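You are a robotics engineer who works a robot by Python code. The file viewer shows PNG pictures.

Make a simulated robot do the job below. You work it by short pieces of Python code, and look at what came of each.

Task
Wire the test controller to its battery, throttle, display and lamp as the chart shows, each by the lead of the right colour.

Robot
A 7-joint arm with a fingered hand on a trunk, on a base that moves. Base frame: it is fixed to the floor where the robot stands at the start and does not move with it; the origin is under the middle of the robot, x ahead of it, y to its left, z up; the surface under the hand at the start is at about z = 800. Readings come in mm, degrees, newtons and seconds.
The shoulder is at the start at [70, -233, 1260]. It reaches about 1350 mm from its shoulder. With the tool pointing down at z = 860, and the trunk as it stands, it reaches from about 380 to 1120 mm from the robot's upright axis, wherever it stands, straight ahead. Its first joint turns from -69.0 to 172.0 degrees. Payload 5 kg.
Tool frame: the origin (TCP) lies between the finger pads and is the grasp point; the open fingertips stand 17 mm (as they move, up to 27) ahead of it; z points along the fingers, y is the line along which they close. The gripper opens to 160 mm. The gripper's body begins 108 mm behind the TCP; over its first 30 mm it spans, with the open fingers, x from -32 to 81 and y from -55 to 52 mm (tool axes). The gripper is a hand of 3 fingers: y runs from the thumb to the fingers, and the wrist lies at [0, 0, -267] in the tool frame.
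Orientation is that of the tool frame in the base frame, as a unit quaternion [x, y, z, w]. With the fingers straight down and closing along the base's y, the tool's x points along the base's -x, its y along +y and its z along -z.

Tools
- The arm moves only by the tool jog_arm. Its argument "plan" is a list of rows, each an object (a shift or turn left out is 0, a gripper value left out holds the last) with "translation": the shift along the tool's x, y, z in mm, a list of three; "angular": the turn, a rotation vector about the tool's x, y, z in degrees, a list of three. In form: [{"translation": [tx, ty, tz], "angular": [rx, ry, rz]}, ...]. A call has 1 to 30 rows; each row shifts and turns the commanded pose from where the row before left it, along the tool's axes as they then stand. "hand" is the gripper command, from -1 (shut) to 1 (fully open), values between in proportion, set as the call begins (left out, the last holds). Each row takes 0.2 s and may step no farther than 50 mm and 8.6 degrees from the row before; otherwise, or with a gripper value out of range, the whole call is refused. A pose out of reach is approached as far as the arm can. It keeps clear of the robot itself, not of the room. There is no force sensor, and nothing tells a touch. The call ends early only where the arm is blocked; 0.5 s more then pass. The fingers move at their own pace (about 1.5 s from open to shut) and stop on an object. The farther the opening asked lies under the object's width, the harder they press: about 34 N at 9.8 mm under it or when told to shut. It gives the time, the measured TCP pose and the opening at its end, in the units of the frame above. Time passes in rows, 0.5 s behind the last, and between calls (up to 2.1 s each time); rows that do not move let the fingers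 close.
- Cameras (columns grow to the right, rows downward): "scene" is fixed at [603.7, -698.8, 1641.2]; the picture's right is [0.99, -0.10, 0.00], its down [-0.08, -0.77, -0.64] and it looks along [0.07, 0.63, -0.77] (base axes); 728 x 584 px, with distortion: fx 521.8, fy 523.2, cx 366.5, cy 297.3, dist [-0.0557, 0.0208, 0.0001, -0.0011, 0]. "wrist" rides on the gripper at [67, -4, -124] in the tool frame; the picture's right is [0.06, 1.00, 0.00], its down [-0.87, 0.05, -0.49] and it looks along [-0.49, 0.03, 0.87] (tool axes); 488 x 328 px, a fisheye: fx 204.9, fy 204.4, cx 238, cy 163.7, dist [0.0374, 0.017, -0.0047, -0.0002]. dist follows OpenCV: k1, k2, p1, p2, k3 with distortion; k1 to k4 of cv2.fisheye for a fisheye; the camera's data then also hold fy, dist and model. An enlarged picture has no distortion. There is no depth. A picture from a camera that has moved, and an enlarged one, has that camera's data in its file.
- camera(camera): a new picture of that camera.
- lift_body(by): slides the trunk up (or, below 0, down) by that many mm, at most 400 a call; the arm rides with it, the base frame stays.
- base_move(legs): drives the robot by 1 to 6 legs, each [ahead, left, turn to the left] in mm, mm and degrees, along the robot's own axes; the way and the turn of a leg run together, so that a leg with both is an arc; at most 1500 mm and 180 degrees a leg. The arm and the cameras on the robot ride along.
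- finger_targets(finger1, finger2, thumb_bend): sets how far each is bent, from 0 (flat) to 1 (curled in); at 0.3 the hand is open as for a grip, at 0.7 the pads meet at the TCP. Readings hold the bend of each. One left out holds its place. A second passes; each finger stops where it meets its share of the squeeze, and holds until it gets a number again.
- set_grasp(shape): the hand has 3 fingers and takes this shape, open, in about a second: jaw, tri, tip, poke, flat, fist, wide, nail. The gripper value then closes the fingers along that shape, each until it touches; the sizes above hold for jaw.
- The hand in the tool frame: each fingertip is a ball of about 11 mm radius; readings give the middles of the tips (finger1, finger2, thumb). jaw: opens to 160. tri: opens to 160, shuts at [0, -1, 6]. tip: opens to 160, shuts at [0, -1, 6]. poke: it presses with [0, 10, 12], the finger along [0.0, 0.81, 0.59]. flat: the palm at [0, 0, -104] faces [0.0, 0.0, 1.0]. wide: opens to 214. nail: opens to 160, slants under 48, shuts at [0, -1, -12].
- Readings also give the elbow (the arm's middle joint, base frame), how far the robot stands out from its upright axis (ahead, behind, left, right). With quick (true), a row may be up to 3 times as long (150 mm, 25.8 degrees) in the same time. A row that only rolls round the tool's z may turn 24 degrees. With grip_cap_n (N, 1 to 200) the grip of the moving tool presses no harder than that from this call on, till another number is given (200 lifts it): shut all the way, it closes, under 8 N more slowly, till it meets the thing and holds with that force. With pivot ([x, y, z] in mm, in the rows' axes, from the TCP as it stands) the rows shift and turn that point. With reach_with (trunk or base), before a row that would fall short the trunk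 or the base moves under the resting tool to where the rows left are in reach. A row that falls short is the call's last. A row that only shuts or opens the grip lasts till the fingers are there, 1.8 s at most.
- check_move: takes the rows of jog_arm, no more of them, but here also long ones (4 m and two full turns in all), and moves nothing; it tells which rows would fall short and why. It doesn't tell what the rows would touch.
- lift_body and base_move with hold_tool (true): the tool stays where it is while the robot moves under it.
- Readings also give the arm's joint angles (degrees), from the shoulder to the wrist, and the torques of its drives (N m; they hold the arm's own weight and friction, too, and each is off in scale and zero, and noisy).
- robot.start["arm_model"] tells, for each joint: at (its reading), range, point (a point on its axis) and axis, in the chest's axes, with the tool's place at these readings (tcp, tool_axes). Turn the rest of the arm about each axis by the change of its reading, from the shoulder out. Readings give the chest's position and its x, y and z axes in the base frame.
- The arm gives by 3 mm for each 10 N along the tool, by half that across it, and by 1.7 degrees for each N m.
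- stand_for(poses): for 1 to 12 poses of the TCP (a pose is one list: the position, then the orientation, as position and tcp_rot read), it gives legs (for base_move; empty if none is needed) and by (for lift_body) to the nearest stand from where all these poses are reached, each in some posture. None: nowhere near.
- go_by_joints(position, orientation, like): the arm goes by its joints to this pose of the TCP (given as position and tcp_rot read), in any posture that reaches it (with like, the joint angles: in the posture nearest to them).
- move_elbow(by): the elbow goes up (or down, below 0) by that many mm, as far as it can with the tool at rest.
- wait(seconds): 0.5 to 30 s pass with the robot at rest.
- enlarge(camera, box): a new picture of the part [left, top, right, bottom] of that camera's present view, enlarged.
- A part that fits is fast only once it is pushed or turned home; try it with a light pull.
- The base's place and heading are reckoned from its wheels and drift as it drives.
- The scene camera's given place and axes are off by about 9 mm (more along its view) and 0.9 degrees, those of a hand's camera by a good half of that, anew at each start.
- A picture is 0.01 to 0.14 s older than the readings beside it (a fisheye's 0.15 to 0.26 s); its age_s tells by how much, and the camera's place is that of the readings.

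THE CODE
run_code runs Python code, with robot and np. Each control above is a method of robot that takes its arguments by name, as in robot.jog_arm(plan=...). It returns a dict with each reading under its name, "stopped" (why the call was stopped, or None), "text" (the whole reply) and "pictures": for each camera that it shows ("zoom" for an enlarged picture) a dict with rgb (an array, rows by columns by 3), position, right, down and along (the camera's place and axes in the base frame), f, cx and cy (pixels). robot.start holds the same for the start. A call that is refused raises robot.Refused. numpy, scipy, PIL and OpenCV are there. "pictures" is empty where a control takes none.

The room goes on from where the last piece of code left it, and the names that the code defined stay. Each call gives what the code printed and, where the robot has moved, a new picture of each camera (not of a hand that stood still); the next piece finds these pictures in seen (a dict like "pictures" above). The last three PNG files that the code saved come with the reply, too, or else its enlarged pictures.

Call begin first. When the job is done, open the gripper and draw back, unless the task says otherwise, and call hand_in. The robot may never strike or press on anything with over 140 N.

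Request:
begin()

```text
The code runs in /workdir/runs/start0.
clock: 0.0
position: [693.3, 30.3, 1131.4]
tcp_rot: [0.0, 1.0, 0.0, 0.0]
gripper_width: 159.9
shape: jaw
bend: [0.3, 0.3, 0.3]
fingertips: [[14.5, 89.7, 7.3], [-15.1, 90.0, 8.0], [-0.1, -92.5, 5.1]]
joint angles: [118.4, 18.6, -99.2, 103.9, -83.7, 25.8, 84.5]
joint torques: [47.67, 2.31, 18.52, -9.98, -0.7, 0.02, -0.25]
elbow: [552.4, -377.4, 1510.6]
trunk travel left (down, up): [-650.0, 290.0]
robot x, y, heading: [0.2, -2.6, -0.1]
stands out: [747.0, 280.0, 280.0, 457.0]
chest position: [4.9, -2.8, 1258.8]
chest axes: [[1.0, 0.0, -0.0047], [0.0, 1.0, 0.0023], [0.0047, -0.0023, 1.0]]
at 0 s; pictures: scene, wrist
```

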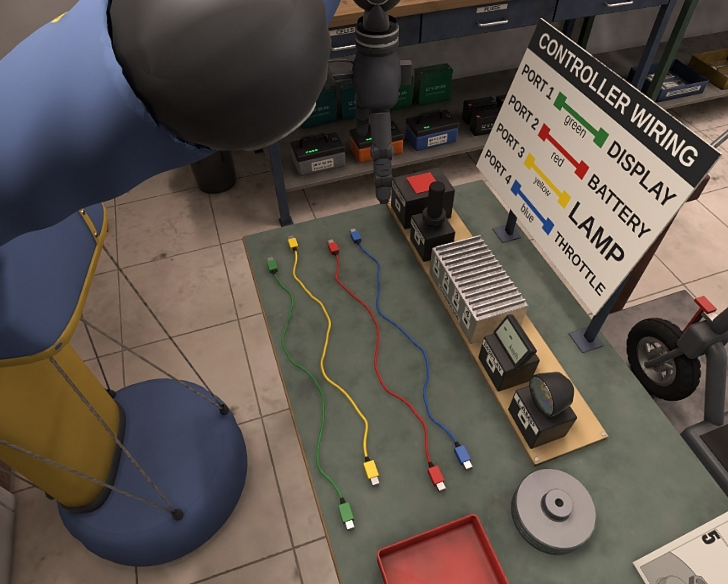

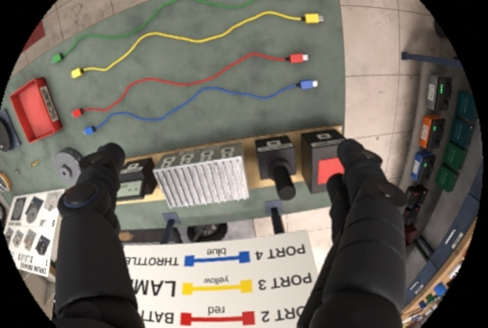

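```python
import numpy as np, json
from PIL import Image
print(robot.start.keys())
print(robot.start['arm_model'])
for k,v in robot.start['pictures'].items():
    print(k,{a:b for a,b in v.items() if a!='rgb'})
r=robot.enlarge(camera='scene',box=[370,150,620,470])
print(r['text'])
Image.fromarray(r['pictures']['zoom']['rgb']).save('a.png')
r=robot.enlarge(camera='scene',box=[240,210,400,310])
Image.fromarray(r['pictures']['zoom']['rgb']).save('b.png')
r=robot.enlarge(camera='scene',box=[320,430,490,550])
Image.fromarray(r['pictures']['zoom']['rgb']).save('c.png')
```

```text
dict_keys(['stopped', 'text', 'clock', 'position', 'tcp_rot', 'gripper_width', 'shape', 'bend', 'fingertips', 'joint angles', 'joint torques', 'elbow', 'trunk travel left (down, up)', 'robot x, y, heading', 'stands out', 'chest position', 'chest axes', 'pictures', 'arm_model'])
{'at': [118.36, 18.63, -99.21, 103.9, -83.72, 25.83, 84.52], 'range': [[-66.0, 170.0], [-23.0, 147.0], [-147.0, 147.0], [2.0, 144.0], [-84.0, 84.0], [-115.0, 115.0], [-172.0, 172.0]], 'point': [[64.1, -142.3, 1.2], [64.1, -230.2, 1.4], [204.2, -283.9, 78.0], [544.5, -373.8, 257.1], [639.0, 40.6, 230.9], [680.6, 36.3, 146.5], [681.0, 36.1, 91.5]], 'axis': [[0.0, -1.0, 0.0023], [0.4791, -0.0021, -0.8777], [0.8317, -0.3184, 0.4548], [-0.4281, 0.1538, 0.8906], [0.8923, -0.0845, 0.4435], [0.0958, 0.9954, -0.0031], [0.0083, -0.0039, -1.0]], 'slides': [False, False, False, False, False, False, False], 'tcp': [682.8, 35.3, -120.2], 'tool_axes': [[-1.0, 0.0002, -0.0083], [0.0003, 1.0, -0.0039], [0.0083, -0.0039, -1.0]]}
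scene {'position': array([ 603.7, -698.8, 1641.2]), 'right': array([ 0.9945, -0.1049,  0.    ]), 'down': array([-0.0808, -0.7664, -0.6372]), 'along': array([ 0.0668,  0.6337, -0.7707]), 'f': 521.8, 'cx': 366.5, 'cy': 297.3, 'fy': 523.2, 'dist': array([-0.0557,  0.0208,  0.0001, -0.0011,  0.    ]), 'model': 'radial', 'age_s': 0.024}
wrist {'position': array([ 627.3,   25.4, 1256.2]), 'right': array([-0.0624,  0.9981,  0.0022]), 'down': array([0.8697, 0.0532, 0.4908]), 'along': array([ 0.4897,  0.0325, -0.8713]), 'f': 204.9, 'cx': 238.0, 'cy': 163.7, 'fy': 204.4, 'dist': array([ 0.0374,  0.017 , -0.0047, -0.0002]), 'model': 'fisheye', 'age_s': 0.193}
1.79 times; it has an f, cx and cy of its own
at 0 s; pictures: a.png, b.png, c.png
```

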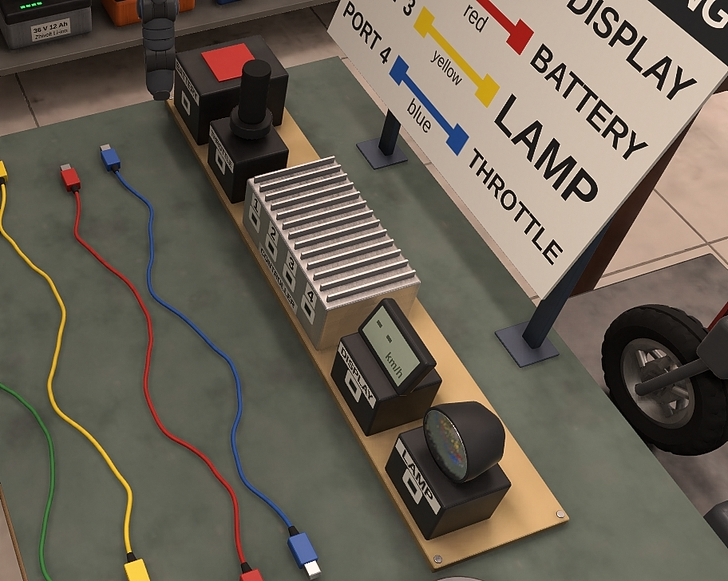

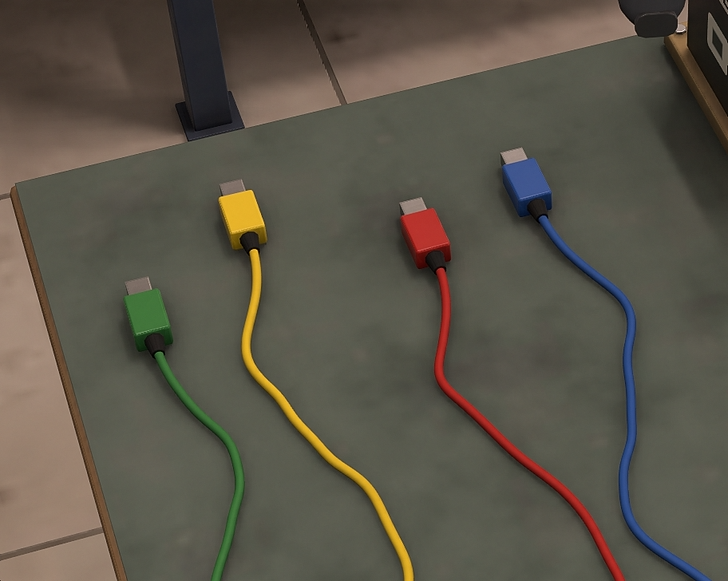

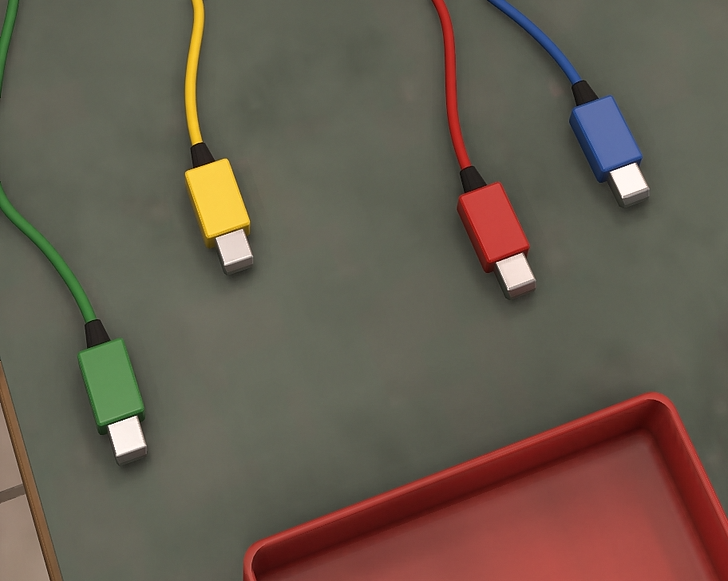

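```python
import cv2
from scipy.spatial.transform import Rotation as Rot
def ray(p,u,v):
    f=p['f']; fy=p.get('fy',f)
    m=p.get('model')
    K=np.array([[f,0,p['cx']],[0,fy,p['cy']],[0,0,1.]])
    pt=np.array([[[u,v]]],float)
    if m=='fisheye':
        x,y=cv2.fisheye.undistortPoints(pt,K,np.array(p['dist'],float))[0,0]
    elif m=='radial':
        x,y=cv2.undistortPoints(pt,K,np.array(p['dist'],float))[0,0]
    else:
        x,y=(u-p['cx'])/f,(v-p['cy'])/fy
    d=np.array(p['right'])*x+np.array(p['down'])*y+np.array(p['along'])
    return np.array(p['position'],float),d/np.linalg.norm(d)
def onz(p,u,v,z):
    o,d=ray(p,u,v); return o+d*(z-o[2])/d[2]
def proj(p,P):
    P=np.atleast_2d(P).astype(float)-np.array(p['position'])
    c=np.stack([P@np.array(p['right']),P@np.array(p['down']),P@np.array(p['along'])],1)
    f=p['f']; fy=p.get('fy',f); m=p.get('model')
    K=np.array([[f,0,p['cx']],[0,fy,p['cy']],[0,0,1.]])
    if m=='fisheye':
        return cv2.fisheye.projectPoints(c[None],np.zeros(3),np.zeros(3),K,np.array(p['dist'],float))[0][0]
    if m=='radial':
        return cv2.projectPoints(c,np.zeros(3),np.zeros(3),K,np.array(p['dist'],float))[0][:,0]
    return np.stack([c[:,0]/c[:,2]*f+p['cx'],c[:,1]/c[:,2]*fy+p['cy']],1)
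def tri(obs):
    A=np.zeros((3,3));b=np.zeros(3)
    for p,u,v in obs:
        o,d=ray(p,u,v);M=np.eye(3)-np.outer(d,d);A+=M;b+=M@o
    X=np.linalg.solve(A,b)
    return X,[float(np.linalg.norm(np.cross(X-ray(p,u,v)[0],ray(p,u,v)[1]))) for p,u,v in obs]
def zoom(cam,box,name=None):
    r=robot.enlarge(camera=cam,box=[int(b) for b in box]); p=r['pictures']['zoom']
    if name: Image.fromarray(p['rgb']).save(name)
    return p
np.set_printoptions(precision=1,suppress=True)
S0=robot.start['pictures']['scene'];W0=robot.start['pictures']['wrist']
for n,(u,v) in dict(gA=(272,265),yA=(293,244),rA=(333,247),bA=(355,236),gB=(346,513),yB=(371,470),rB=(436,474),bB=(462,455),tab=(244,238),brd0=(535,463),brd1=(607,436),brd2=(389,203)).items():
    print(n,onz(S0,u,v,805))
print(tri([(S0,293,244),(W0,312,18)]),tri([(S0,355,236),(W0,307,84)]),tri([(S0,371,470),(W0,77,73)]),tri([(S0,462,455),(W0,89,130)]))
z1=zoom('scene',[415,240,515,340],'a.png')
z2=zoom('wrist',[140,120,360,220],'b.png')
z3=zoom('scene',[470,330,590,450],'c.png')
print({a:b for a,b in z2.items() if a!='rgb'})
```

```text
gA [479.6 101.8 805. ]
yA [526.4 162.3 805. ]
rA [616.3 143.  805. ]
bA [669.  173.3 805. ]
gB [ 598.8 -441.2  805. ]
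yB [ 645.2 -376.7  805. ]
rB [ 750.1 -394.9  805. ]
bB [ 799.5 -367.7  805. ]
tab [414.3 194.1 805. ]
brd0 [ 917.7 -395.2  805. ]
brd1 [1057.1 -363.2  805. ]
brd2 [762.4 280.2 805. ]
(array([522.3, 178.3, 790.7]), [2.9110134811480664, 2.911013481147909]) (array([669.9, 186.6, 792.2]), [0.05450893779636363, 0.05450893779657588]) (array([ 645.3, -376.4,  804. ]), [0.0567038952399581, 0.0567038952400864]) (array([ 799.9, -367.8,  805.4]), [0.49998396943686435, 0.4999839694364137])
{'position': array([ 627.3,   25.4, 1256.2]), 'right': array([-0.1,  1. ,  0. ]), 'down': array([0.9, 0.1, 0.5]), 'along': array([ 0.5,  0. , -0.9]), 'f': 404.2, 'cx': 212.2, 'cy': 229.1, 'age_s': 0.193}
at 0 s; pictures: a.png, b.png, c.png
```

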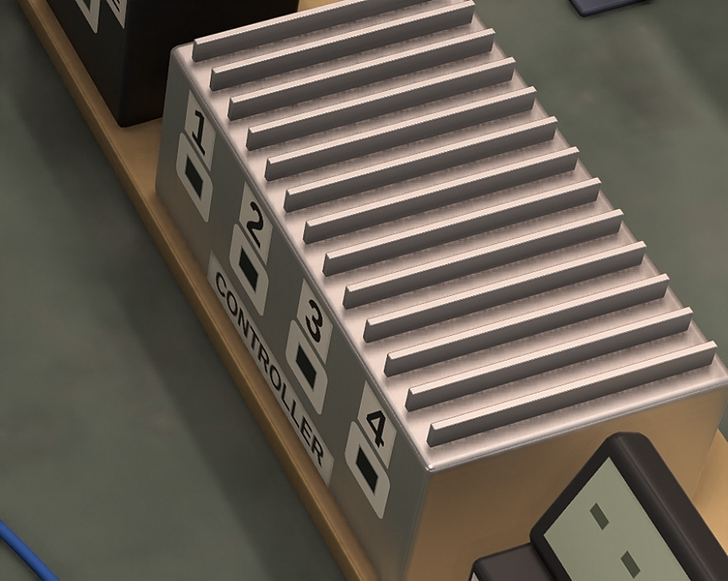

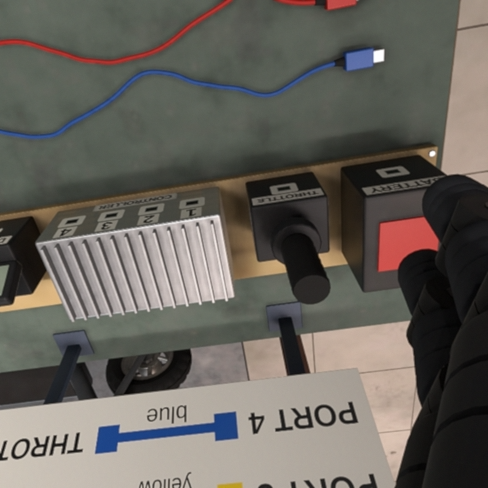

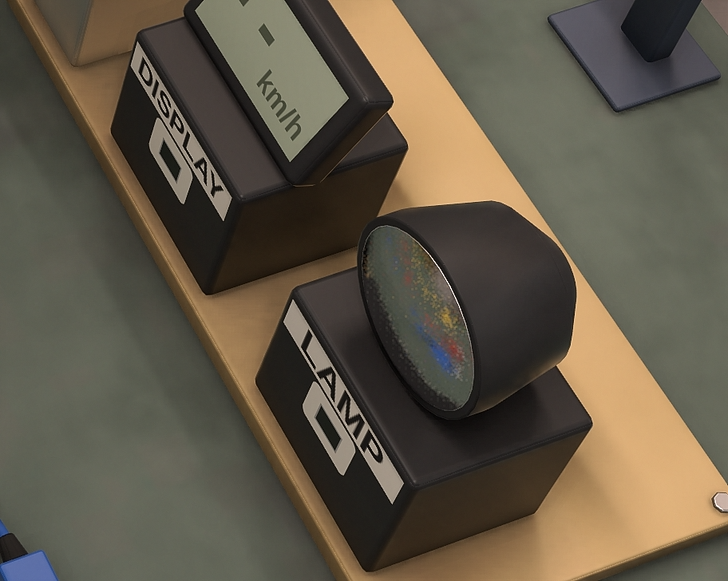

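```python
import time
last=robot.start
def upd(r):
    global last
    last=r
    if r.get('stopped'): print('STOPPED',r['stopped'])
    return r
def pose(r=None):
    r=r or last
    return np.array(r['position'],float),Rot.from_quat(r['tcp_rot'])
def ori(yaw,tilt=0,roll=0):
    # yaw: heading of the tool's -x ; tilt: fingers lean forward ; roll about heading
    return Rot.from_euler('z',yaw,degrees=True)*Rot.from_euler('x',roll,degrees=True)*Rot.from_euler('y',-tilt,degrees=True)*Rot.from_quat([0,1,0,0])
def rows_to(p0,R0,p1,R1,step=40,astep=7):
    p1=np.array(p1,float)
    rv=(R0.inv()*R1).as_rotvec()
    n=int(max(1,np.ceil(np.linalg.norm(p1-p0)/step),np.ceil(np.degrees(np.linalg.norm(rv))/astep)))
    rows=[];R=R0
    for i in range(n):
        rows.append(dict(translation=[float(a) for a in R.inv().apply((p1-p0)/n)],angular=[float(a) for a in np.degrees(rv/n)]))
        R=R*Rot.from_rotvec(rv/n)
    return rows
def show(r=None):
    r=r or last
    p,R=pose(r)
    e=(R*Rot.from_quat([0,1,0,0]).inv()).as_euler('ZXY',degrees=True)
    print('t',r['clock'],'p',p,'yaw,roll,tilt',np.array([e[0],e[1],-e[2]]),'w',r['gripper_width'],'q',r['joint angles'],'elb',r['elbow'])
for s in ['tip','tri','nail']:
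    r=upd(robot.set_grasp(shape=s)); print(s,r['fingertips'],r['bend'])
    for h in [-0.5,-0.75,-1]:
        r=upd(robot.jog_arm(plan=[{}],hand=h)); print(h,r['gripper_width'],r['fingertips'],r['bend'])
    Image.fromarray(r['pictures']['wrist']['rgb']).save(s+'.png') if 'wrist' in r['pictures'] else print(r['pictures'].keys())
print(r['text'])
```

```text
tip [[14.5, 89.7, 7.3], [-15.1, 90.0, 8.0], [-0.1, -92.5, 5.1]] [0.3, 0.3, 0.3]
-0.5 40.1 [[14.7, 30.0, 6.0], [-15.3, 30.7, 5.8], [0.4, -32.0, 4.6]] [0.6, 0.6, 0.6]
-0.75 20.2 [[15.1, 19.0, 6.4], [-15.1, 18.9, 6.5], [0.3, -20.1, 4.2]] [0.66, 0.66, 0.65]
-1 0.0 [[15.3, 3.9, 4.5], [-14.6, 4.3, 4.4], [0.2, -5.5, 3.1]] [0.72, 0.72, 0.71]
dict_keys([])
tri [[15.5, 86.7, 7.8], [-15.4, 87.6, 8.1], [0.1, -87.2, 8.0]] [0.32, 0.32, 0.32]
-0.5 40.2 [[14.7, 31.0, 6.3], [-14.5, 30.1, 6.5], [0.2, -31.2, 4.5]] [0.6, 0.6, 0.6]
-0.75 19.4 [[15.1, 19.4, 5.9], [-15.6, 18.6, 5.4], [0.2, -20.5, 3.7]] [0.66, 0.66, 0.65]
-1 0.0 [[14.7, 6.4, 4.6], [-15.8, 7.1, 4.7], [0.2, -3.9, 2.7]] [0.72, 0.72, 0.7]
dict_keys([])
nail [[15.5, 82.6, 8.9], [-14.6, 83.4, 8.6], [-0.2, -83.7, 8.5]] [0.33, 0.33, 0.32]
-0.5 39.1 [[15.5, 30.7, -12.2], [-14.8, 30.0, -11.9], [-0.1, -32.1, -13.5]] [0.65, 0.65, 0.5]
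-0.75 18.8 [[14.9, 19.8, -11.8], [-15.0, 20.1, -11.8], [0.1, -22.4, -12.5]] [0.71, 0.71, 0.56]
-1 0.0 [[14.9, 5.0, -13.1], [-15.6, 5.0, -13.2], [0.4, -6.5, -14.9]] [0.77, 0.77, 0.86]
dict_keys([])
clock: 19.8
position: [691.6, 30.3, 1133.7]
tcp_rot: [0.0, 1.0, 0.001, 0.0]
gripper_width: 0.0
shape: nail
bend: [0.77, 0.77, 0.86]
fingertips: [[14.9, 5.0, -13.1], [-15.6, 5.0, -13.2], [0.4, -6.5, -14.9]]
joint angles: [118.4, 18.6, -99.1, 104.0, -83.7, 25.9, 84.7]
joint torques: [47.09, 2.38, 17.46, -9.09, -0.78, -0.08, -0.12]
elbow: [552.0, -376.9, 1510.3]
joints allow a turn about the tool's z of: [80.0, -270.0]
trunk travel left (down, up): [-650.0, 290.0]
robot x, y, heading: [0.2, -2.6, -0.1]
stands out: [746.0, 280.0, 280.0, 456.0]
chest position: [4.9, -2.8, 1258.8]
chest axes: [[1.0, 0.0, -0.0047], [0.0, 1.0, 0.0024], [0.0047, -0.0024, 1.0]]
at 20 s; pictures: scene, wrist
```

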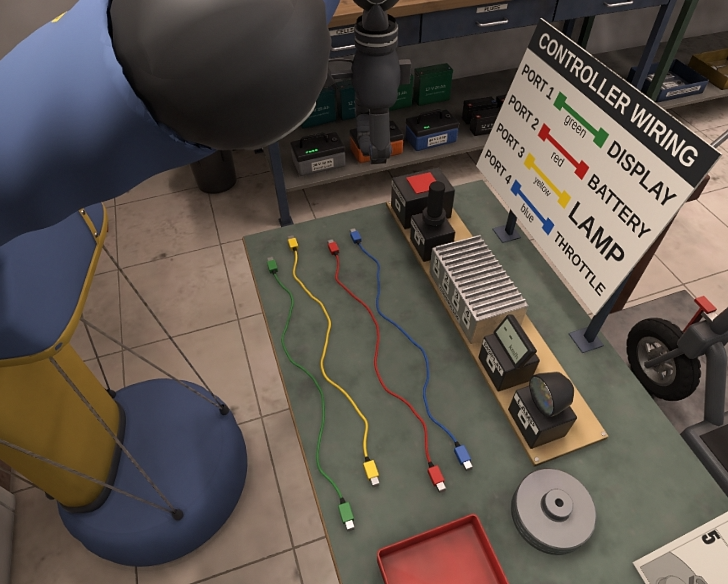

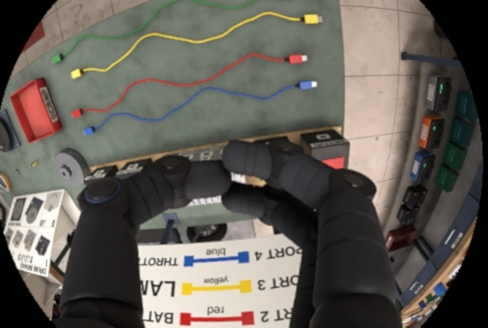

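```python
zoom('scene',[330,80,430,180],'a.png')
zoom('wrist',[150,100,330,260],'b.png')
upd(robot.set_grasp(shape='jaw'))
upd(robot.jog_arm(plan=[{}],hand=-0.75)); print(last['fingertips'])
zoom('wrist',[150,70,330,230],'c.png')
```

```text
[[14.4, 18.5, 5.9], [-14.6, 19.3, 6.1], [-0.6, -20.2, 4.8]]
at 27 s; pictures: scene, wrist, a.png, b.png, c.png
```

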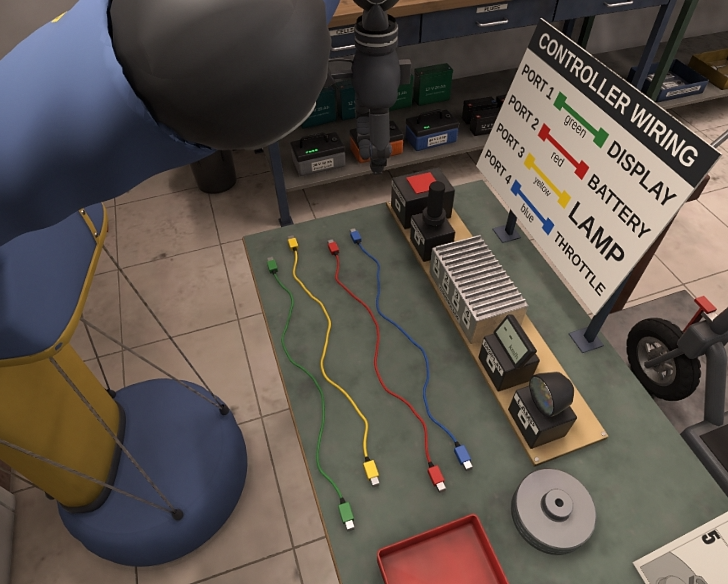

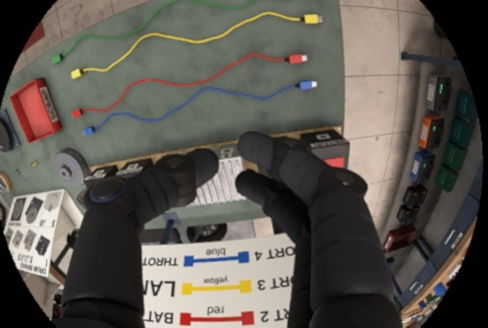

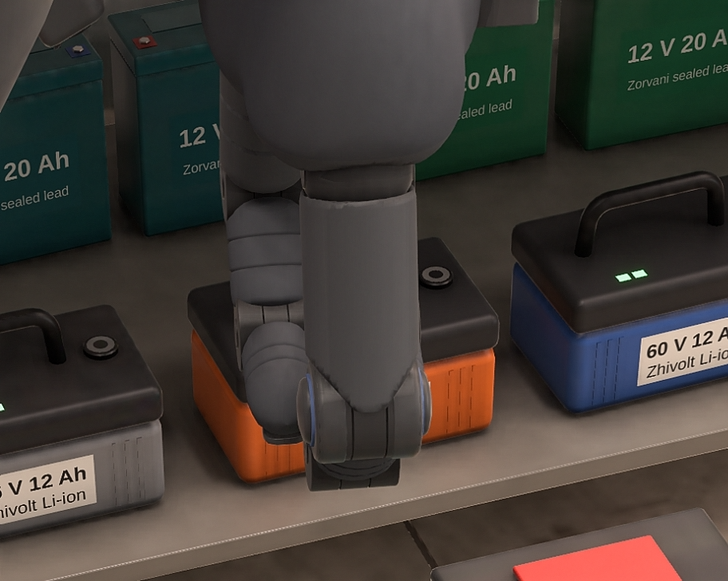

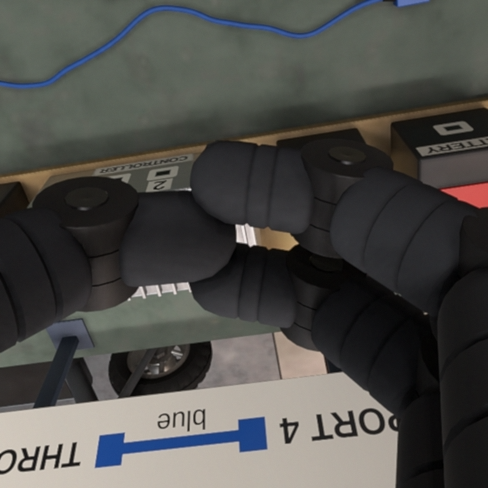

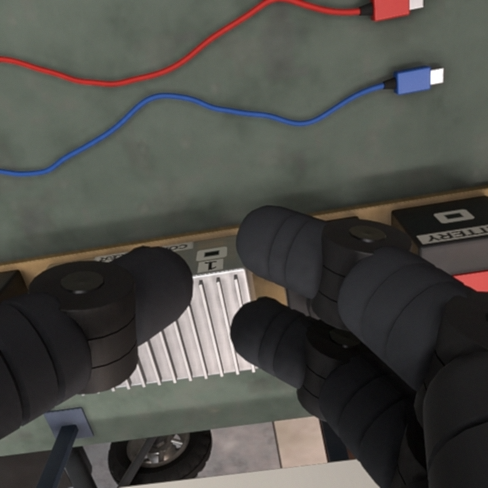

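```python
def go(p1,R1=None,step=40,astep=7,hand=None,pad=0,quiet=False,**kw):
    p0,R0=pose()
    if R1 is None: R1=R0
    rows=rows_to(p0,R0,p1,R1,step,astep)+[{}]*pad
    if hand is not None: kw['hand']=hand
    while rows:
        r=upd(robot.jog_arm(plan=rows[:30],**kw)); rows=rows[30:]
        if r['stopped']: break
    if not quiet: show()
    return r
def chk(p1,R1):
    p0,R0=pose()
    r=robot.check_move(plan=rows_to(p0,R0,p1,R1,100,20)); print(r['text']); return r
chk([680,-40,930],ori(13,25))
go([680,-40,930],ori(13,25),hand=0.6)
print(last['text'])
```

```text
every row is in reach
fingertips at the last pose, as now bent (base frame): [[665.0, -24.0, 918.0], [692.0, -18.0, 931.0], [687.0, -60.0, 925.0]]
t 28.6 p [680.8 -39.6 931.2] yaw,roll,tilt [12.9 -0.1 24.7] w 126.4 q [113.5, 26.0, -118.0, 128.0, -62.1, -18.5, 85.1] elb [553.2, -449.4, 1453.0]
clock: 28.6
position: [680.8, -39.6, 931.2]
tcp_rot: [-0.11, 0.971, 0.023, 0.213]
gripper_width: 126.4
shape: jaw
bend: [0.38, 0.38, 0.39]
fingertips: [[15.6, 73.9, 5.8], [-15.4, 74.0, 5.7], [-0.3, -76.0, 5.5]]
joint angles: [113.5, 26.0, -118.0, 128.0, -62.1, -18.5, 85.1]
joint torques: [45.06, -0.28, 17.55, -3.65, -0.52, -0.42, -0.22]
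elbow: [553.2, -449.4, 1453.0]
joints allow a turn about the tool's z of: [90.0, -260.0]
trunk travel left (down, up): [-650.0, 290.0]
robot x, y, heading: [0.2, -2.6, -0.1]
stands out: [719.0, 280.0, 280.0, 546.0]
chest position: [6.5, -4.7, 1260.4]
chest axes: [[1.0, 0.0001, -0.0048], [-0.0001, 1.0, 0.0032], [0.0048, -0.0032, 1.0]]
at 29 s; pictures: scene, wrist
```

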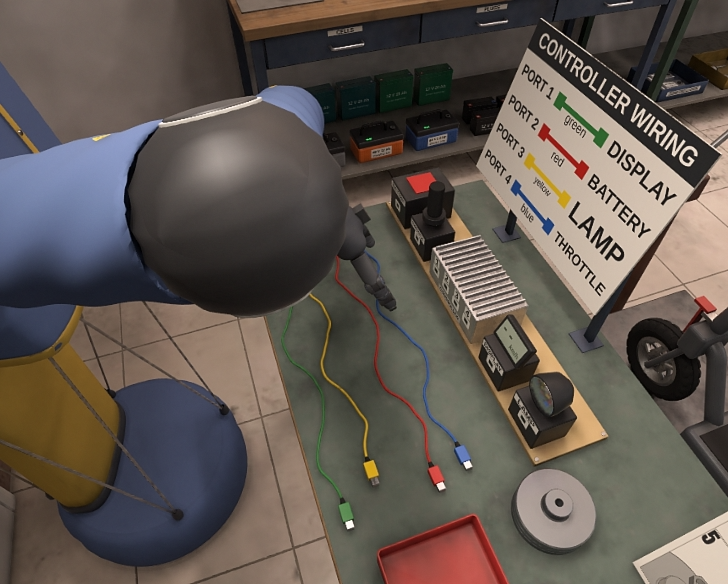

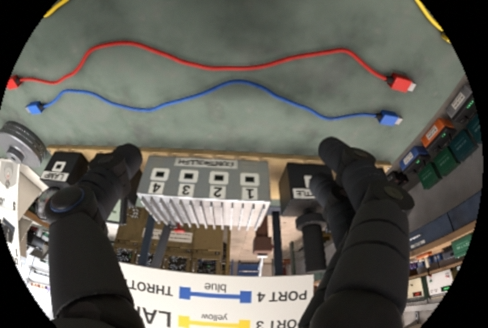

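```python
np.set_printoptions(precision=2,suppress=True)
V1=seen['wrist']
Z1=zoom('wrist',[140,140,280,220],'a.png')
go([775,-25,870],ori(13,35))
V2=last['pictures'].get('wrist')
print(last['pictures'].keys())
Z2=zoom('wrist',[140,110,340,230],'b.png')
```

```text
t 29.6 p [775.4 -24.5 869.4] yaw,roll,tilt [13.19 -0.19 35.02] w 126.4 q [105.9, 25.3, -121.4, 119.1, -53.3, -33.1, 74.3] elb [576.7, -445.6, 1381.1]
dict_keys([])
at 30 s; pictures: scene, wrist, a.png, b.png
```

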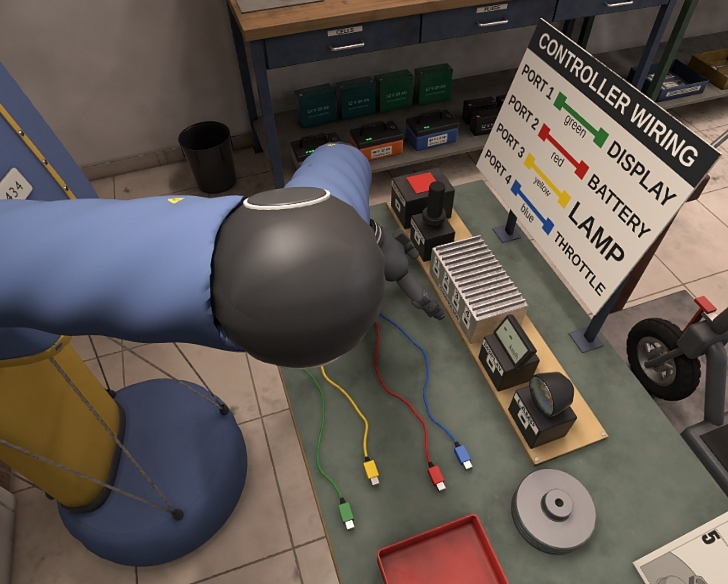

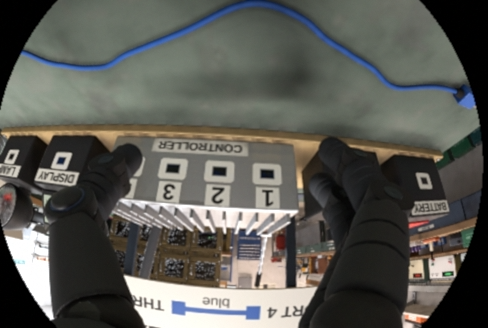

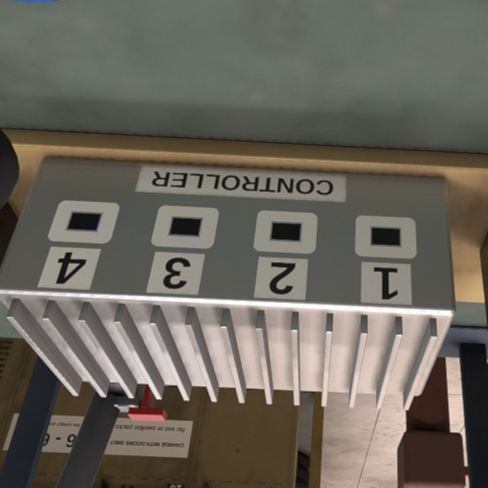

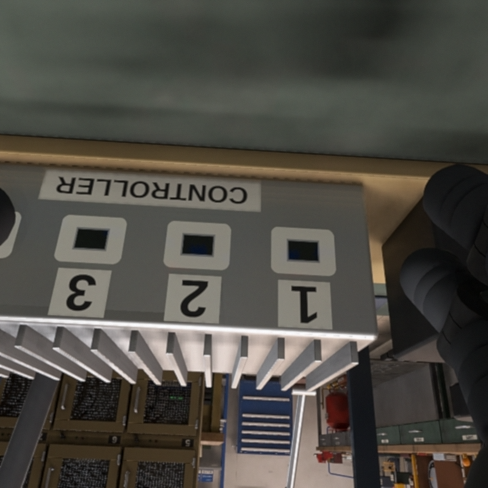

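```python
V2=seen['wrist']
for n,a,b in [(1,(385,236),(303,251)),(2,(285,231),(197,245)),(3,(185,226),(91,239))]:
    print(n,tri([(Z1,*a),(Z2,*b)]))
print(tri([(Z1,385,236),(Z2,303,251),(z1,194,179)]))
print(tri([(Z1,84,221),(z1,368,469)]))
print('disp',tri([(V2,62,161),(z3,171,162)]))
print('lamp',tri([(V2,11,157),(z3,329,427)]))
print('batt',tri([(V2,424,181),(z2,394,172)]))
print('thr',tri([(V1,300,194),(z2,284,189)]))
print({a:b for a,b in Z2.items() if a!='rgb'}, Z2['rgb'].shape)
p,R=pose()
print(R.inv().apply(Z2['position']-p),R.inv().apply(np.array([Z2['right'],Z2['down'],Z2['along']])))
```

```text
1 (array([814.98,  14.43, 858.98]), [0.6209566861897423, 0.6209566861898524])
2 (array([829.48, -28.58, 856.76]), [0.9391934969482552, 0.9391934969482247])
3 (array([847.22, -73.11, 853.1 ]), [1.048028556307492, 1.0480285563074643])
(array([823.18,  15.07, 851.93]), [2.6395142779764327, 4.64188652547732, 7.212370239061411])
(array([ 856.39, -122.11,  850.58]), [3.5059479502984496, 3.5059479502984665])
disp (array([ 880.63, -220.84,  850.28]), [4.3793226992813885, 4.379322699281289])
lamp (array([ 905.88, -334.33,  852.17]), [3.0332994619158233, 3.033299461915815])
batt (array([771.6, 227. , 856.4]), [0.15907735933506087, 0.15907735933521186])
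thr (array([797.29, 100.27, 875.92]), [12.37776965622693, 12.377769656226944])
{'position': array([653.9, -56.9, 932.1]), 'right': array([-0.28,  0.96, -0.04]), 'down': array([0.4 , 0.15, 0.9 ]), 'along': array([ 0.87,  0.23, -0.43]), 'f': 449.1, 'cx': 238.2, 'cy': 227.6, 'age_s': 0.195} (488, 488, 3)
[  66.95   -4.02 -123.47] [[ 0.06  1.   -0.  ]
 [-0.87  0.05 -0.49]
 [-0.49  0.03  0.87]]
at 30 s; pictures: none, as the robot has not moved
```

```python
YAW=13.0
def axes(yaw):
    a=np.radians(yaw); return np.array([np.cos(a),np.sin(a),0]),np.array([-np.sin(a),np.cos(a),0]),np.array([0,0,1.])
F,L,U=axes(YAW)
def rectify(p,C,ex,ey,w,h,s=10):
    xs=(np.arange(int(w*s))-(w*s-1)/2)/s; ys=(np.arange(int(h*s))-(h*s-1)/2)/s
    X,Y=np.meshgrid(xs,ys)
    P=C[None]+X.reshape(-1,1)*ex[None]+Y.reshape(-1,1)*ey[None]
    uv=proj(p,P).reshape(X.shape+(2,)).astype(np.float32)
    return cv2.remap(p['rgb'],uv[...,0],uv[...,1],cv2.INTER_CUBIC)
def wcam():
    # nominal wrist camera data from the latest pose
    p,R=pose()
    return dict(position=p+R.apply(CAMP),right=R.apply(CAMR[0]),down=R.apply(CAMR[1]),along=R.apply(CAMR[2]),f=W0['f'],fy=W0['fy'],cx=W0['cx'],cy=W0['cy'],dist=W0['dist'],model='fisheye')
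p_,R_=pose(robot.start)
CAMP=R_.inv().apply(W0['position']-p_); CAMR=R_.inv().apply(np.array([W0['right'],W0['down'],W0['along']]))
print(CAMP,np.round(CAMR,4).tolist())
def zoomat(P,half=40,name=None,cam='wrist'):
    c=wcam() if cam=='wrist' else S0
    u,v=proj(c,P)[0]
    W,H=(488,328) if cam=='wrist' else (728,584)
    u=np.clip(u,half,W-half);v=np.clip(v,half,H-half)
    return zoom(cam,[u-half,v-half,u+half,v+half],name)
SOCK={'1':np.array([823,15,852.]),'2':np.array([833,-29,852.]),'3':np.array([843.5,-73,852.]),'4':np.array([854,-117,852.]),'D':np.array([879,-221,852.]),'L':np.array([905,-334,852.]),'B':np.array([772,227,852.]),'T':np.array([797,122,852.])}
z=zoomat(SOCK['2'],30,'a.png')
Image.fromarray(rectify(z,SOCK['2'],-L,-U,50,50,12)).save('b.png')
```

```text
[  66.    -4.9 -124.8] [[0.0624, 0.9981, -0.0022], [-0.8697, 0.0532, -0.4908], [-0.4897, 0.0325, 0.8713]]
at 30 s; pictures: a.png, b.png
```

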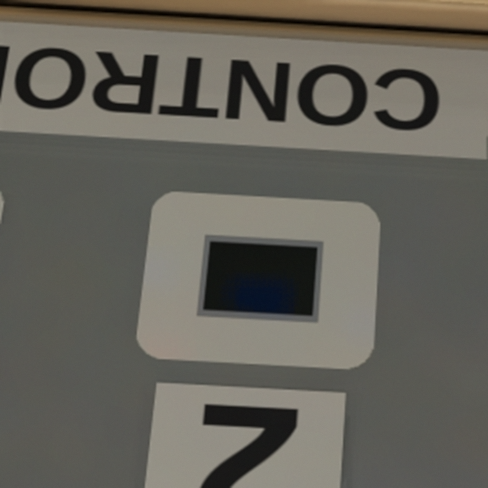

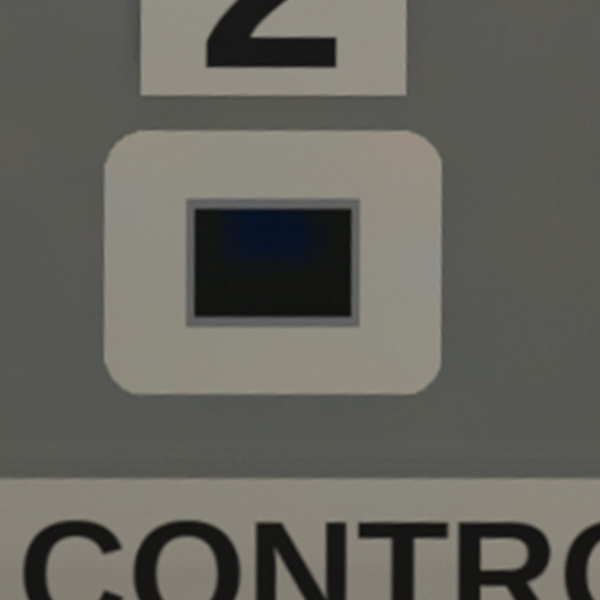

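```python
from scipy import ndimage as ndi
def find_sock(p,C,s=10,w=56,h=56,dbg=None):
    im=rectify(p,C,-L,-U,w,h,s); g=cv2.GaussianBlur(im.astype(np.float32).mean(2),(0,0),1.2)
    T=np.ones((int(19*s),int(24*s)),np.float32); cy,cx=T.shape[0]//2,T.shape[1]//2
    T[cy-int(4.7*s):cy+int(4.7*s),cx-int(6.7*s):cx+int(6.7*s)]=0
    m=cv2.matchTemplate(g,T,cv2.TM_CCOEFF_NORMED); m=np.nan_to_num(m); _,sc,_,loc=cv2.minMaxLoc(m)
    x0,y0=loc[0]+cx,loc[1]+cy
    def edge(prof,a,b,sign):
        d=np.gradient(prof)*sign; a=max(a,1);b=min(b,len(d)-2); seg=np.clip(d[a:b],0,None); seg=np.clip(seg-0.25*seg.max(),0,None)
        return a+(seg*np.arange(len(seg))).sum()/max(seg.sum(),1e-9)
    px=g[y0-int(2.5*s):y0+int(2.5*s)].mean(0); py=g[:,x0-int(4*s):x0+int(4*s)].mean(1)
    xl=edge(px,x0-int(9*s),x0-int(4.5*s),-1); xr=edge(px,x0+int(4.5*s),x0+int(9*s),1)
    yt=edge(py,y0-int(7*s),y0-int(2.8*s),-1); yb=edge(py,y0+int(2.8*s),y0+int(7*s),1)
    xc=((xl+xr)/2-(w*s-1)/2)/s; yc=((yt+yb)/2-(h*s-1)/2)/s
    P=C-L*xc-U*yc
    if dbg is not None:
        im=im.copy(); cv2.rectangle(im,(int(round(xl)),int(round(yt))),(int(round(xr)),int(round(yb))),(255,0,0),1); dbg.append(im)
    return proj(p,P)[0],sc,((xr-xl)/s,(yb-yt)/s),P
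OBS=[];VIEWS=[]
def observe(names):
    vi=len(VIEWS); VIEWS.append(dict(r={k:v for k,v in last.items() if k!='pictures'},pics={}))
    c=wcam()
    for n in names:
        u,v=proj(c,SOCK[n])[0]
        if not(35<u<450 and 25<v<300): continue
        z=zoomat(SOCK[n],40); VIEWS[vi]['pics'][n]=z
        uv,sc,sz,P=find_sock(z,SOCK[n])
        ok=sc>0.85 and abs(sz[0]-13.6)<1.2 and abs(sz[1]-9.6)<1.2
        print(' ',n,round(sc,2),np.array(sz),P,ok)
        if ok: OBS.append((vi,n,z,uv))
t0=time.time()
observe('1234DLBT')
go([770,-70,880],ori(13,20),hand=1); observe('1234DLBT')
go([740,-100,900],ori(40,15)); observe('1234DLBT')
print(time.time()-t0)
```

```text
1 0.97 [13.42  9.42] [822.25  18.27 855.05] True
  2 0.97 [13.39  9.41] [832.49 -26.8  855.1 ] True
  3 0.97 [13.35  9.39] [843.23 -71.83 854.87] True
  4 0.37 [15.69  9.54] [ 855.91 -125.29  832.97] False
  D 0.97 [13.31  9.37] [ 877.91 -216.27  854.27] True
  B 0.97 [13.4   9.42] [771.82 227.79 855.86] True
  T 0.33 [12.45  8.22] [798.35 116.15 832.76] False
t 30.7 p [769.8 -70.2 881.4] yaw,roll,tilt [12.93  0.51 20.12] w 159.2 q [108.8, 28.5, -120.3, 114.4, -57.1, -12.4, 69.8] elb [558.0, -472.1, 1406.3]
  1 0.97 [13.55  9.55] [822.04  19.17 853.87] True
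  2 0.97 [13.51  9.52] [832.42 -26.48 854.  ] True
  3 0.97 [13.54  9.55] [843.23 -71.81 853.92] True
  4 0.97 [13.51  9.52] [ 854.11 -117.46  853.69] True
  D 0.47 [12.51  8.8 ] [ 879.38 -222.65  855.77] False
  B 0.96 [13.47  9.59] [771.3  230.04 854.63] True
  T 0.48 [14.25  9.27] [800.65 106.2  863.49] False
t 32.0 p [ 740.  -101.8  898.1] yaw,roll,tilt [39.86 -0.03 14.91] w 159.2 q [111.9, 34.1, -121.7, 115.8, -54.0, -1.5, 39.2] elb [525.8, -520.8, 1422.0]
  1 0.97 [13.35  9.39] [821.95  19.55 856.32] True
  2 0.97 [13.28  9.35] [832.16 -25.38 856.57] True
  3 0.97 [13.24  9.32] [842.8  -69.96 856.43] True
  4 0.97 [13.23  9.32] [ 853.41 -114.45  856.36] True
  D 0.91 [13.15  9.29] [ 877.   -212.35  856.04] True
  B 0.42 [13.97  6.58] [768.46 242.32 860.2 ] False
  T 0.97 [13.21  9.25] [798.3  116.36 856.81] True
41.686452865600586
at 32 s; pictures: scene, wrist, 055_zoom.png, 056_zoom.png, 057_zoom.png
```

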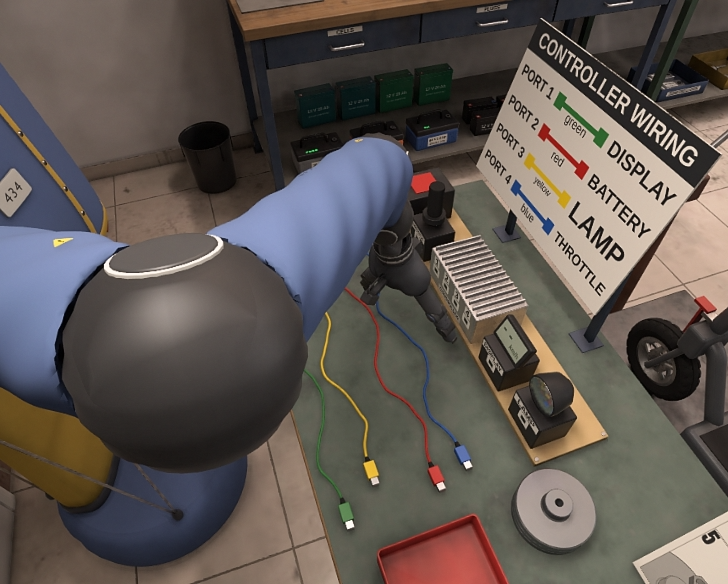

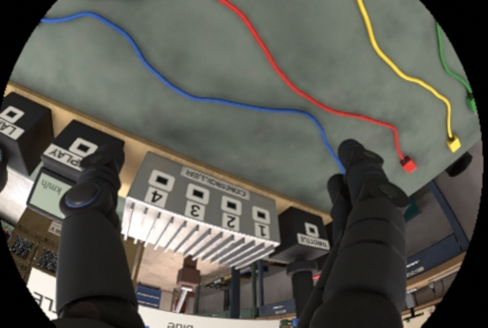

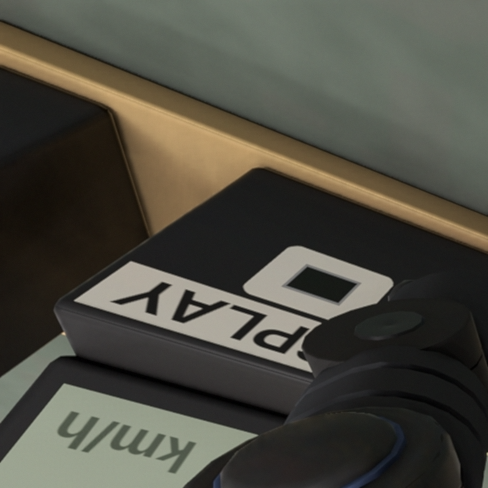

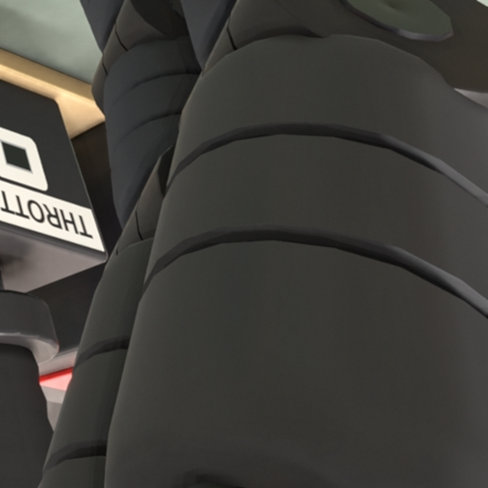

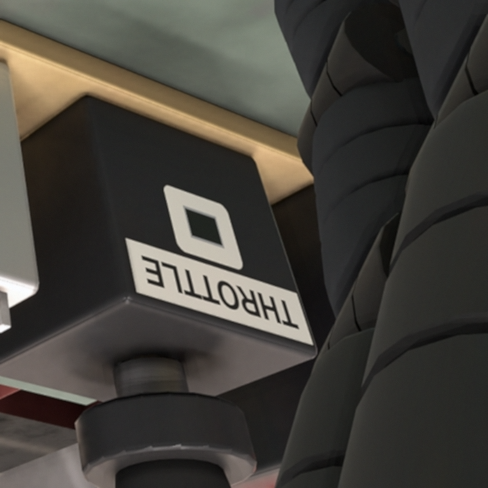

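```python
for n in SOCK: SOCK[n][2]=855
SOCK['T'][:]=[798,116,855];SOCK['D'][:]=[878,-215,855];SOCK['1'][:]=[822,19,855];SOCK['2'][:]=[832.4,-26,855]
go([720,20,910],ori(-20,15)); observe('134TD')
go([680,110,930],ori(-45,10)); observe('134T')
go([710,160,890],ori(13,25)); observe('12TB')
go([720,60,1000],ori(13,-5)); observe('134TB')
```

```text
t 34.4 p [718.9  20.8 909.6] yaw,roll,tilt [-20.19   0.17  15.37] w 159.2 q [109.7, 13.7, -114.5, 111.3, -71.7, -3.3, 115.5] elb [597.2, -331.1, 1428.7]
  1 0.96 [13.74  9.71] [823.13  14.1  850.12] True
  3 0.96 [13.69  9.69] [844.75 -78.4  850.41] True
  4 0.96 [13.67  9.7 ] [ 855.83 -124.91  850.28] True
  T 0.52 [13.99  8.7 ] [794.6  130.75 864.26] False
  D 0.96 [13.62  9.81] [ 881.08 -228.32  849.41] True
t 35.7 p [681.8 109.4 928.5] yaw,roll,tilt [-44.77  -0.46   9.75] w 159.2 q [113.0, 3.3, -114.5, 104.8, -70.7, 10.9, 143.2] elb [597.4, -228.8, 1465.6]
  1 0.96 [13.82  9.84] [824.53   8.02 846.2 ] True
  3 0.96 [13.71  9.84] [846.45 -85.77 845.92] True
  4 0.95 [13.66  9.89] [ 857.6  -132.58  845.87] True
  T 0.96 [13.82  9.76] [799.09 111.3  847.45] True
t 38.0 p [708.2 160.8 891.2] yaw,roll,tilt [12.88 -0.31 25.32] w 159.2 q [114.6, 1.0, -122.2, 112.1, -54.9, -13.7, 95.1] elb [588.7, -211.1, 1473.4]
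  1 0.45 [13.77  8.44] [820.99  23.39 850.39] False
  2 0.67 [13.03  9.47] [832.92 -28.24 855.54] False
  T 0.97 [13.42  9.45] [797.91 116.4  855.03] True
  B 0.97 [13.55  9.47] [771.38 229.68 854.07] True
t 39.5 p [720.9  58.1 999.8] yaw,roll,tilt [13.3   0.81 -4.98] w 159.2 q [120.1, 10.2, -120.4, 99.6, -61.8, 30.0, 74.2] elb [563.8, -300.2, 1524.5]
  1 0.96 [13.62  9.9 ] [823.04  14.5  847.92] True
  3 0.96 [13.62  9.94] [844.47 -77.2  847.72] True
  4 0.55 [13.68  9.11] [ 856.86 -129.38  846.03] False
  T 0.96 [13.57  9.88] [798.34 114.52 850.57] True
  B 0.7 [13.43  9.88] [771.78 227.95 851.1 ] False
at 39 s; pictures: scene, wrist, 078_zoom.png, 079_zoom.png, 080_zoom.png
```

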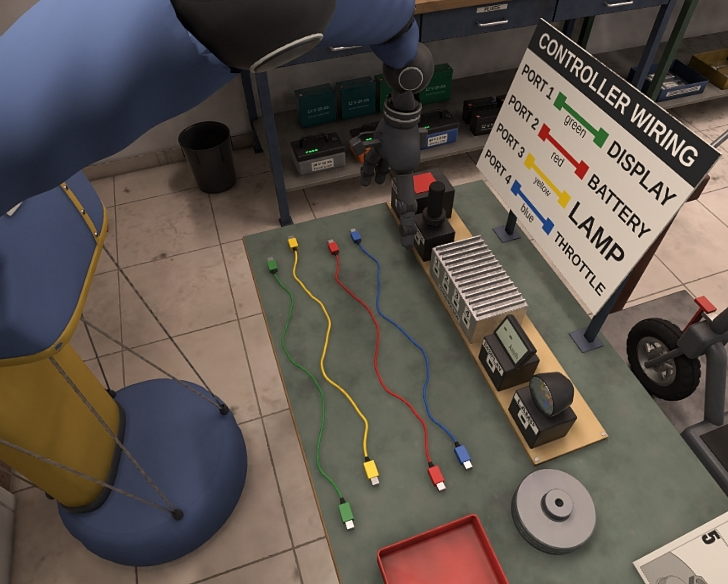

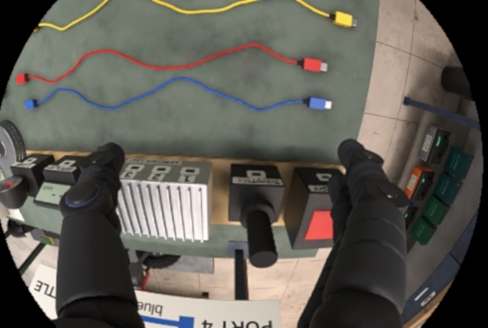

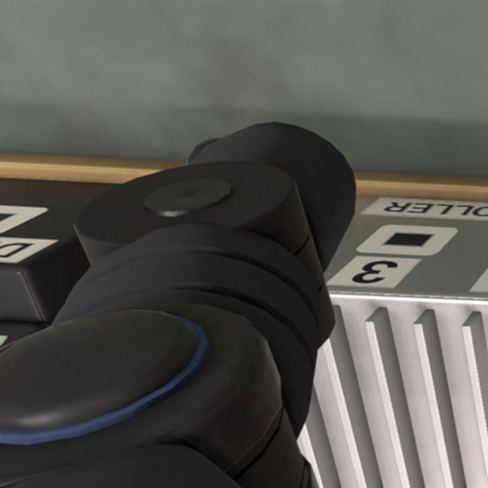

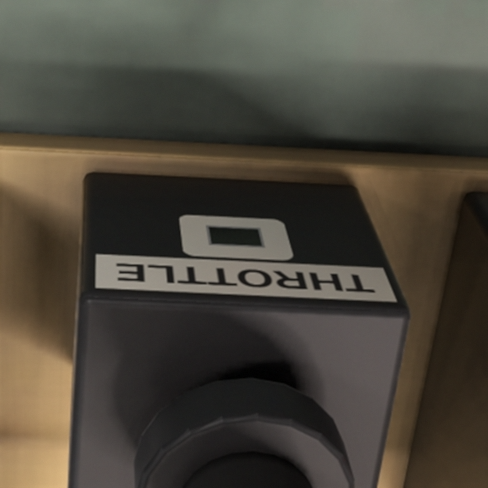

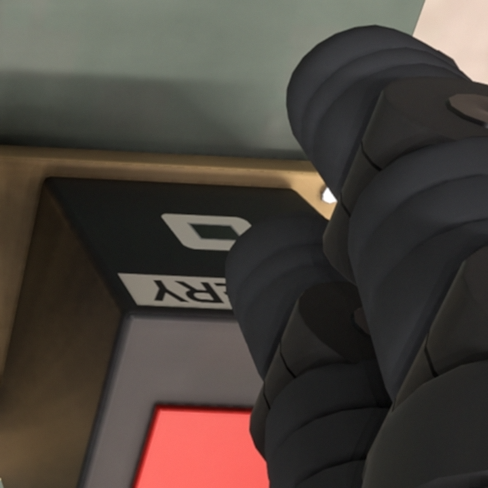

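```python
go([740,-50,940],ori(13,15,18)); observe('134TD')
go([740,-50,940],ori(13,15,-15)); observe('134TD')
go([730,-170,930],ori(65,10)); observe('134TD')
go([810,-280,895],ori(13,25)); observe('34DL')
```

```text
t 40.7 p [739.8 -49.  941.2] yaw,roll,tilt [12.61 17.25 15.13] w 159.2 q [114.8, 34.7, -122.5, 116.4, -44.0, 2.7, 70.2] elb [514.8, -530.5, 1443.0]
  1 0.97 [13.27  9.21] [823.07  14.39 855.29] True
  3 0.97 [13.32  9.22] [843.94 -74.91 854.09] True
  4 0.97 [13.34  9.22] [ 854.64 -119.75  853.18] True
  T 0.97 [13.1   9.11] [799.23 110.66 857.98] True
  D 0.47 [12.52 10.  ] [ 875.58 -204.52  852.02] False
t 42.2 p [738.7 -50.1 940.2] yaw,roll,tilt [ 13.36 -14.83  14.96] w 159.2 q [121.2, 12.4, -127.6, 114.4, -63.7, -0.7, 80.3] elb [556.7, -323.8, 1526.6]
  1 0.97 [13.49  9.42] [822.44  17.08 856.68] True
  3 0.97 [13.42  9.4 ] [843.61 -73.48 858.06] True
  4 0.97 [13.4   9.38] [ 854.42 -118.83  858.59] True
  T 0.35 [13.82  6.77] [794.3  132.05 855.93] False
  D 0.97 [13.39  9.39] [ 878.94 -219.08  859.26] True
t 44.2 p [ 731.3 -169.6  930.4] yaw,roll,tilt [64.86  0.35 10.15] w 159.2 q [118.0, 38.1, -126.5, 113.7, -54.6, 11.5, 8.7] elb [488.0, -554.9, 1458.7]
  1 0.97 [13.47  9.4 ] [821.05  23.1  855.35] True
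  3 0.97 [13.35  9.33] [842.17 -67.26 855.44] True
  4 0.97 [13.28  9.3 ] [ 852.82 -111.87  855.3 ] True
  T 0.96 [13.45  9.47] [796.95 120.54 856.44] True
  D 0.97 [13.16  9.27] [ 876.69 -209.31  854.39] True
t 46.2 p [ 809.7 -280.2  895.6] yaw,roll,tilt [12.88 -0.28 25.08] w 159.2 q [109.9, 50.1, -121.9, 114.0, -53.5, -14.1, 46.8] elb [438.6, -643.3, 1374.8]
  3 0.36 [13.8   8.45] [847.05 -88.4  849.62] False
  4 0.29 [12.68  8.2 ] [ 857.52 -132.24  853.21] False
  D 0.97 [13.4   9.43] [ 878.44 -216.91  854.85] True
  L 0.97 [13.49  9.44] [ 904.17 -330.4   854.95] True
at 46 s; pictures: scene, wrist, 102_zoom.png, 103_zoom.png, 104_zoom.png
```

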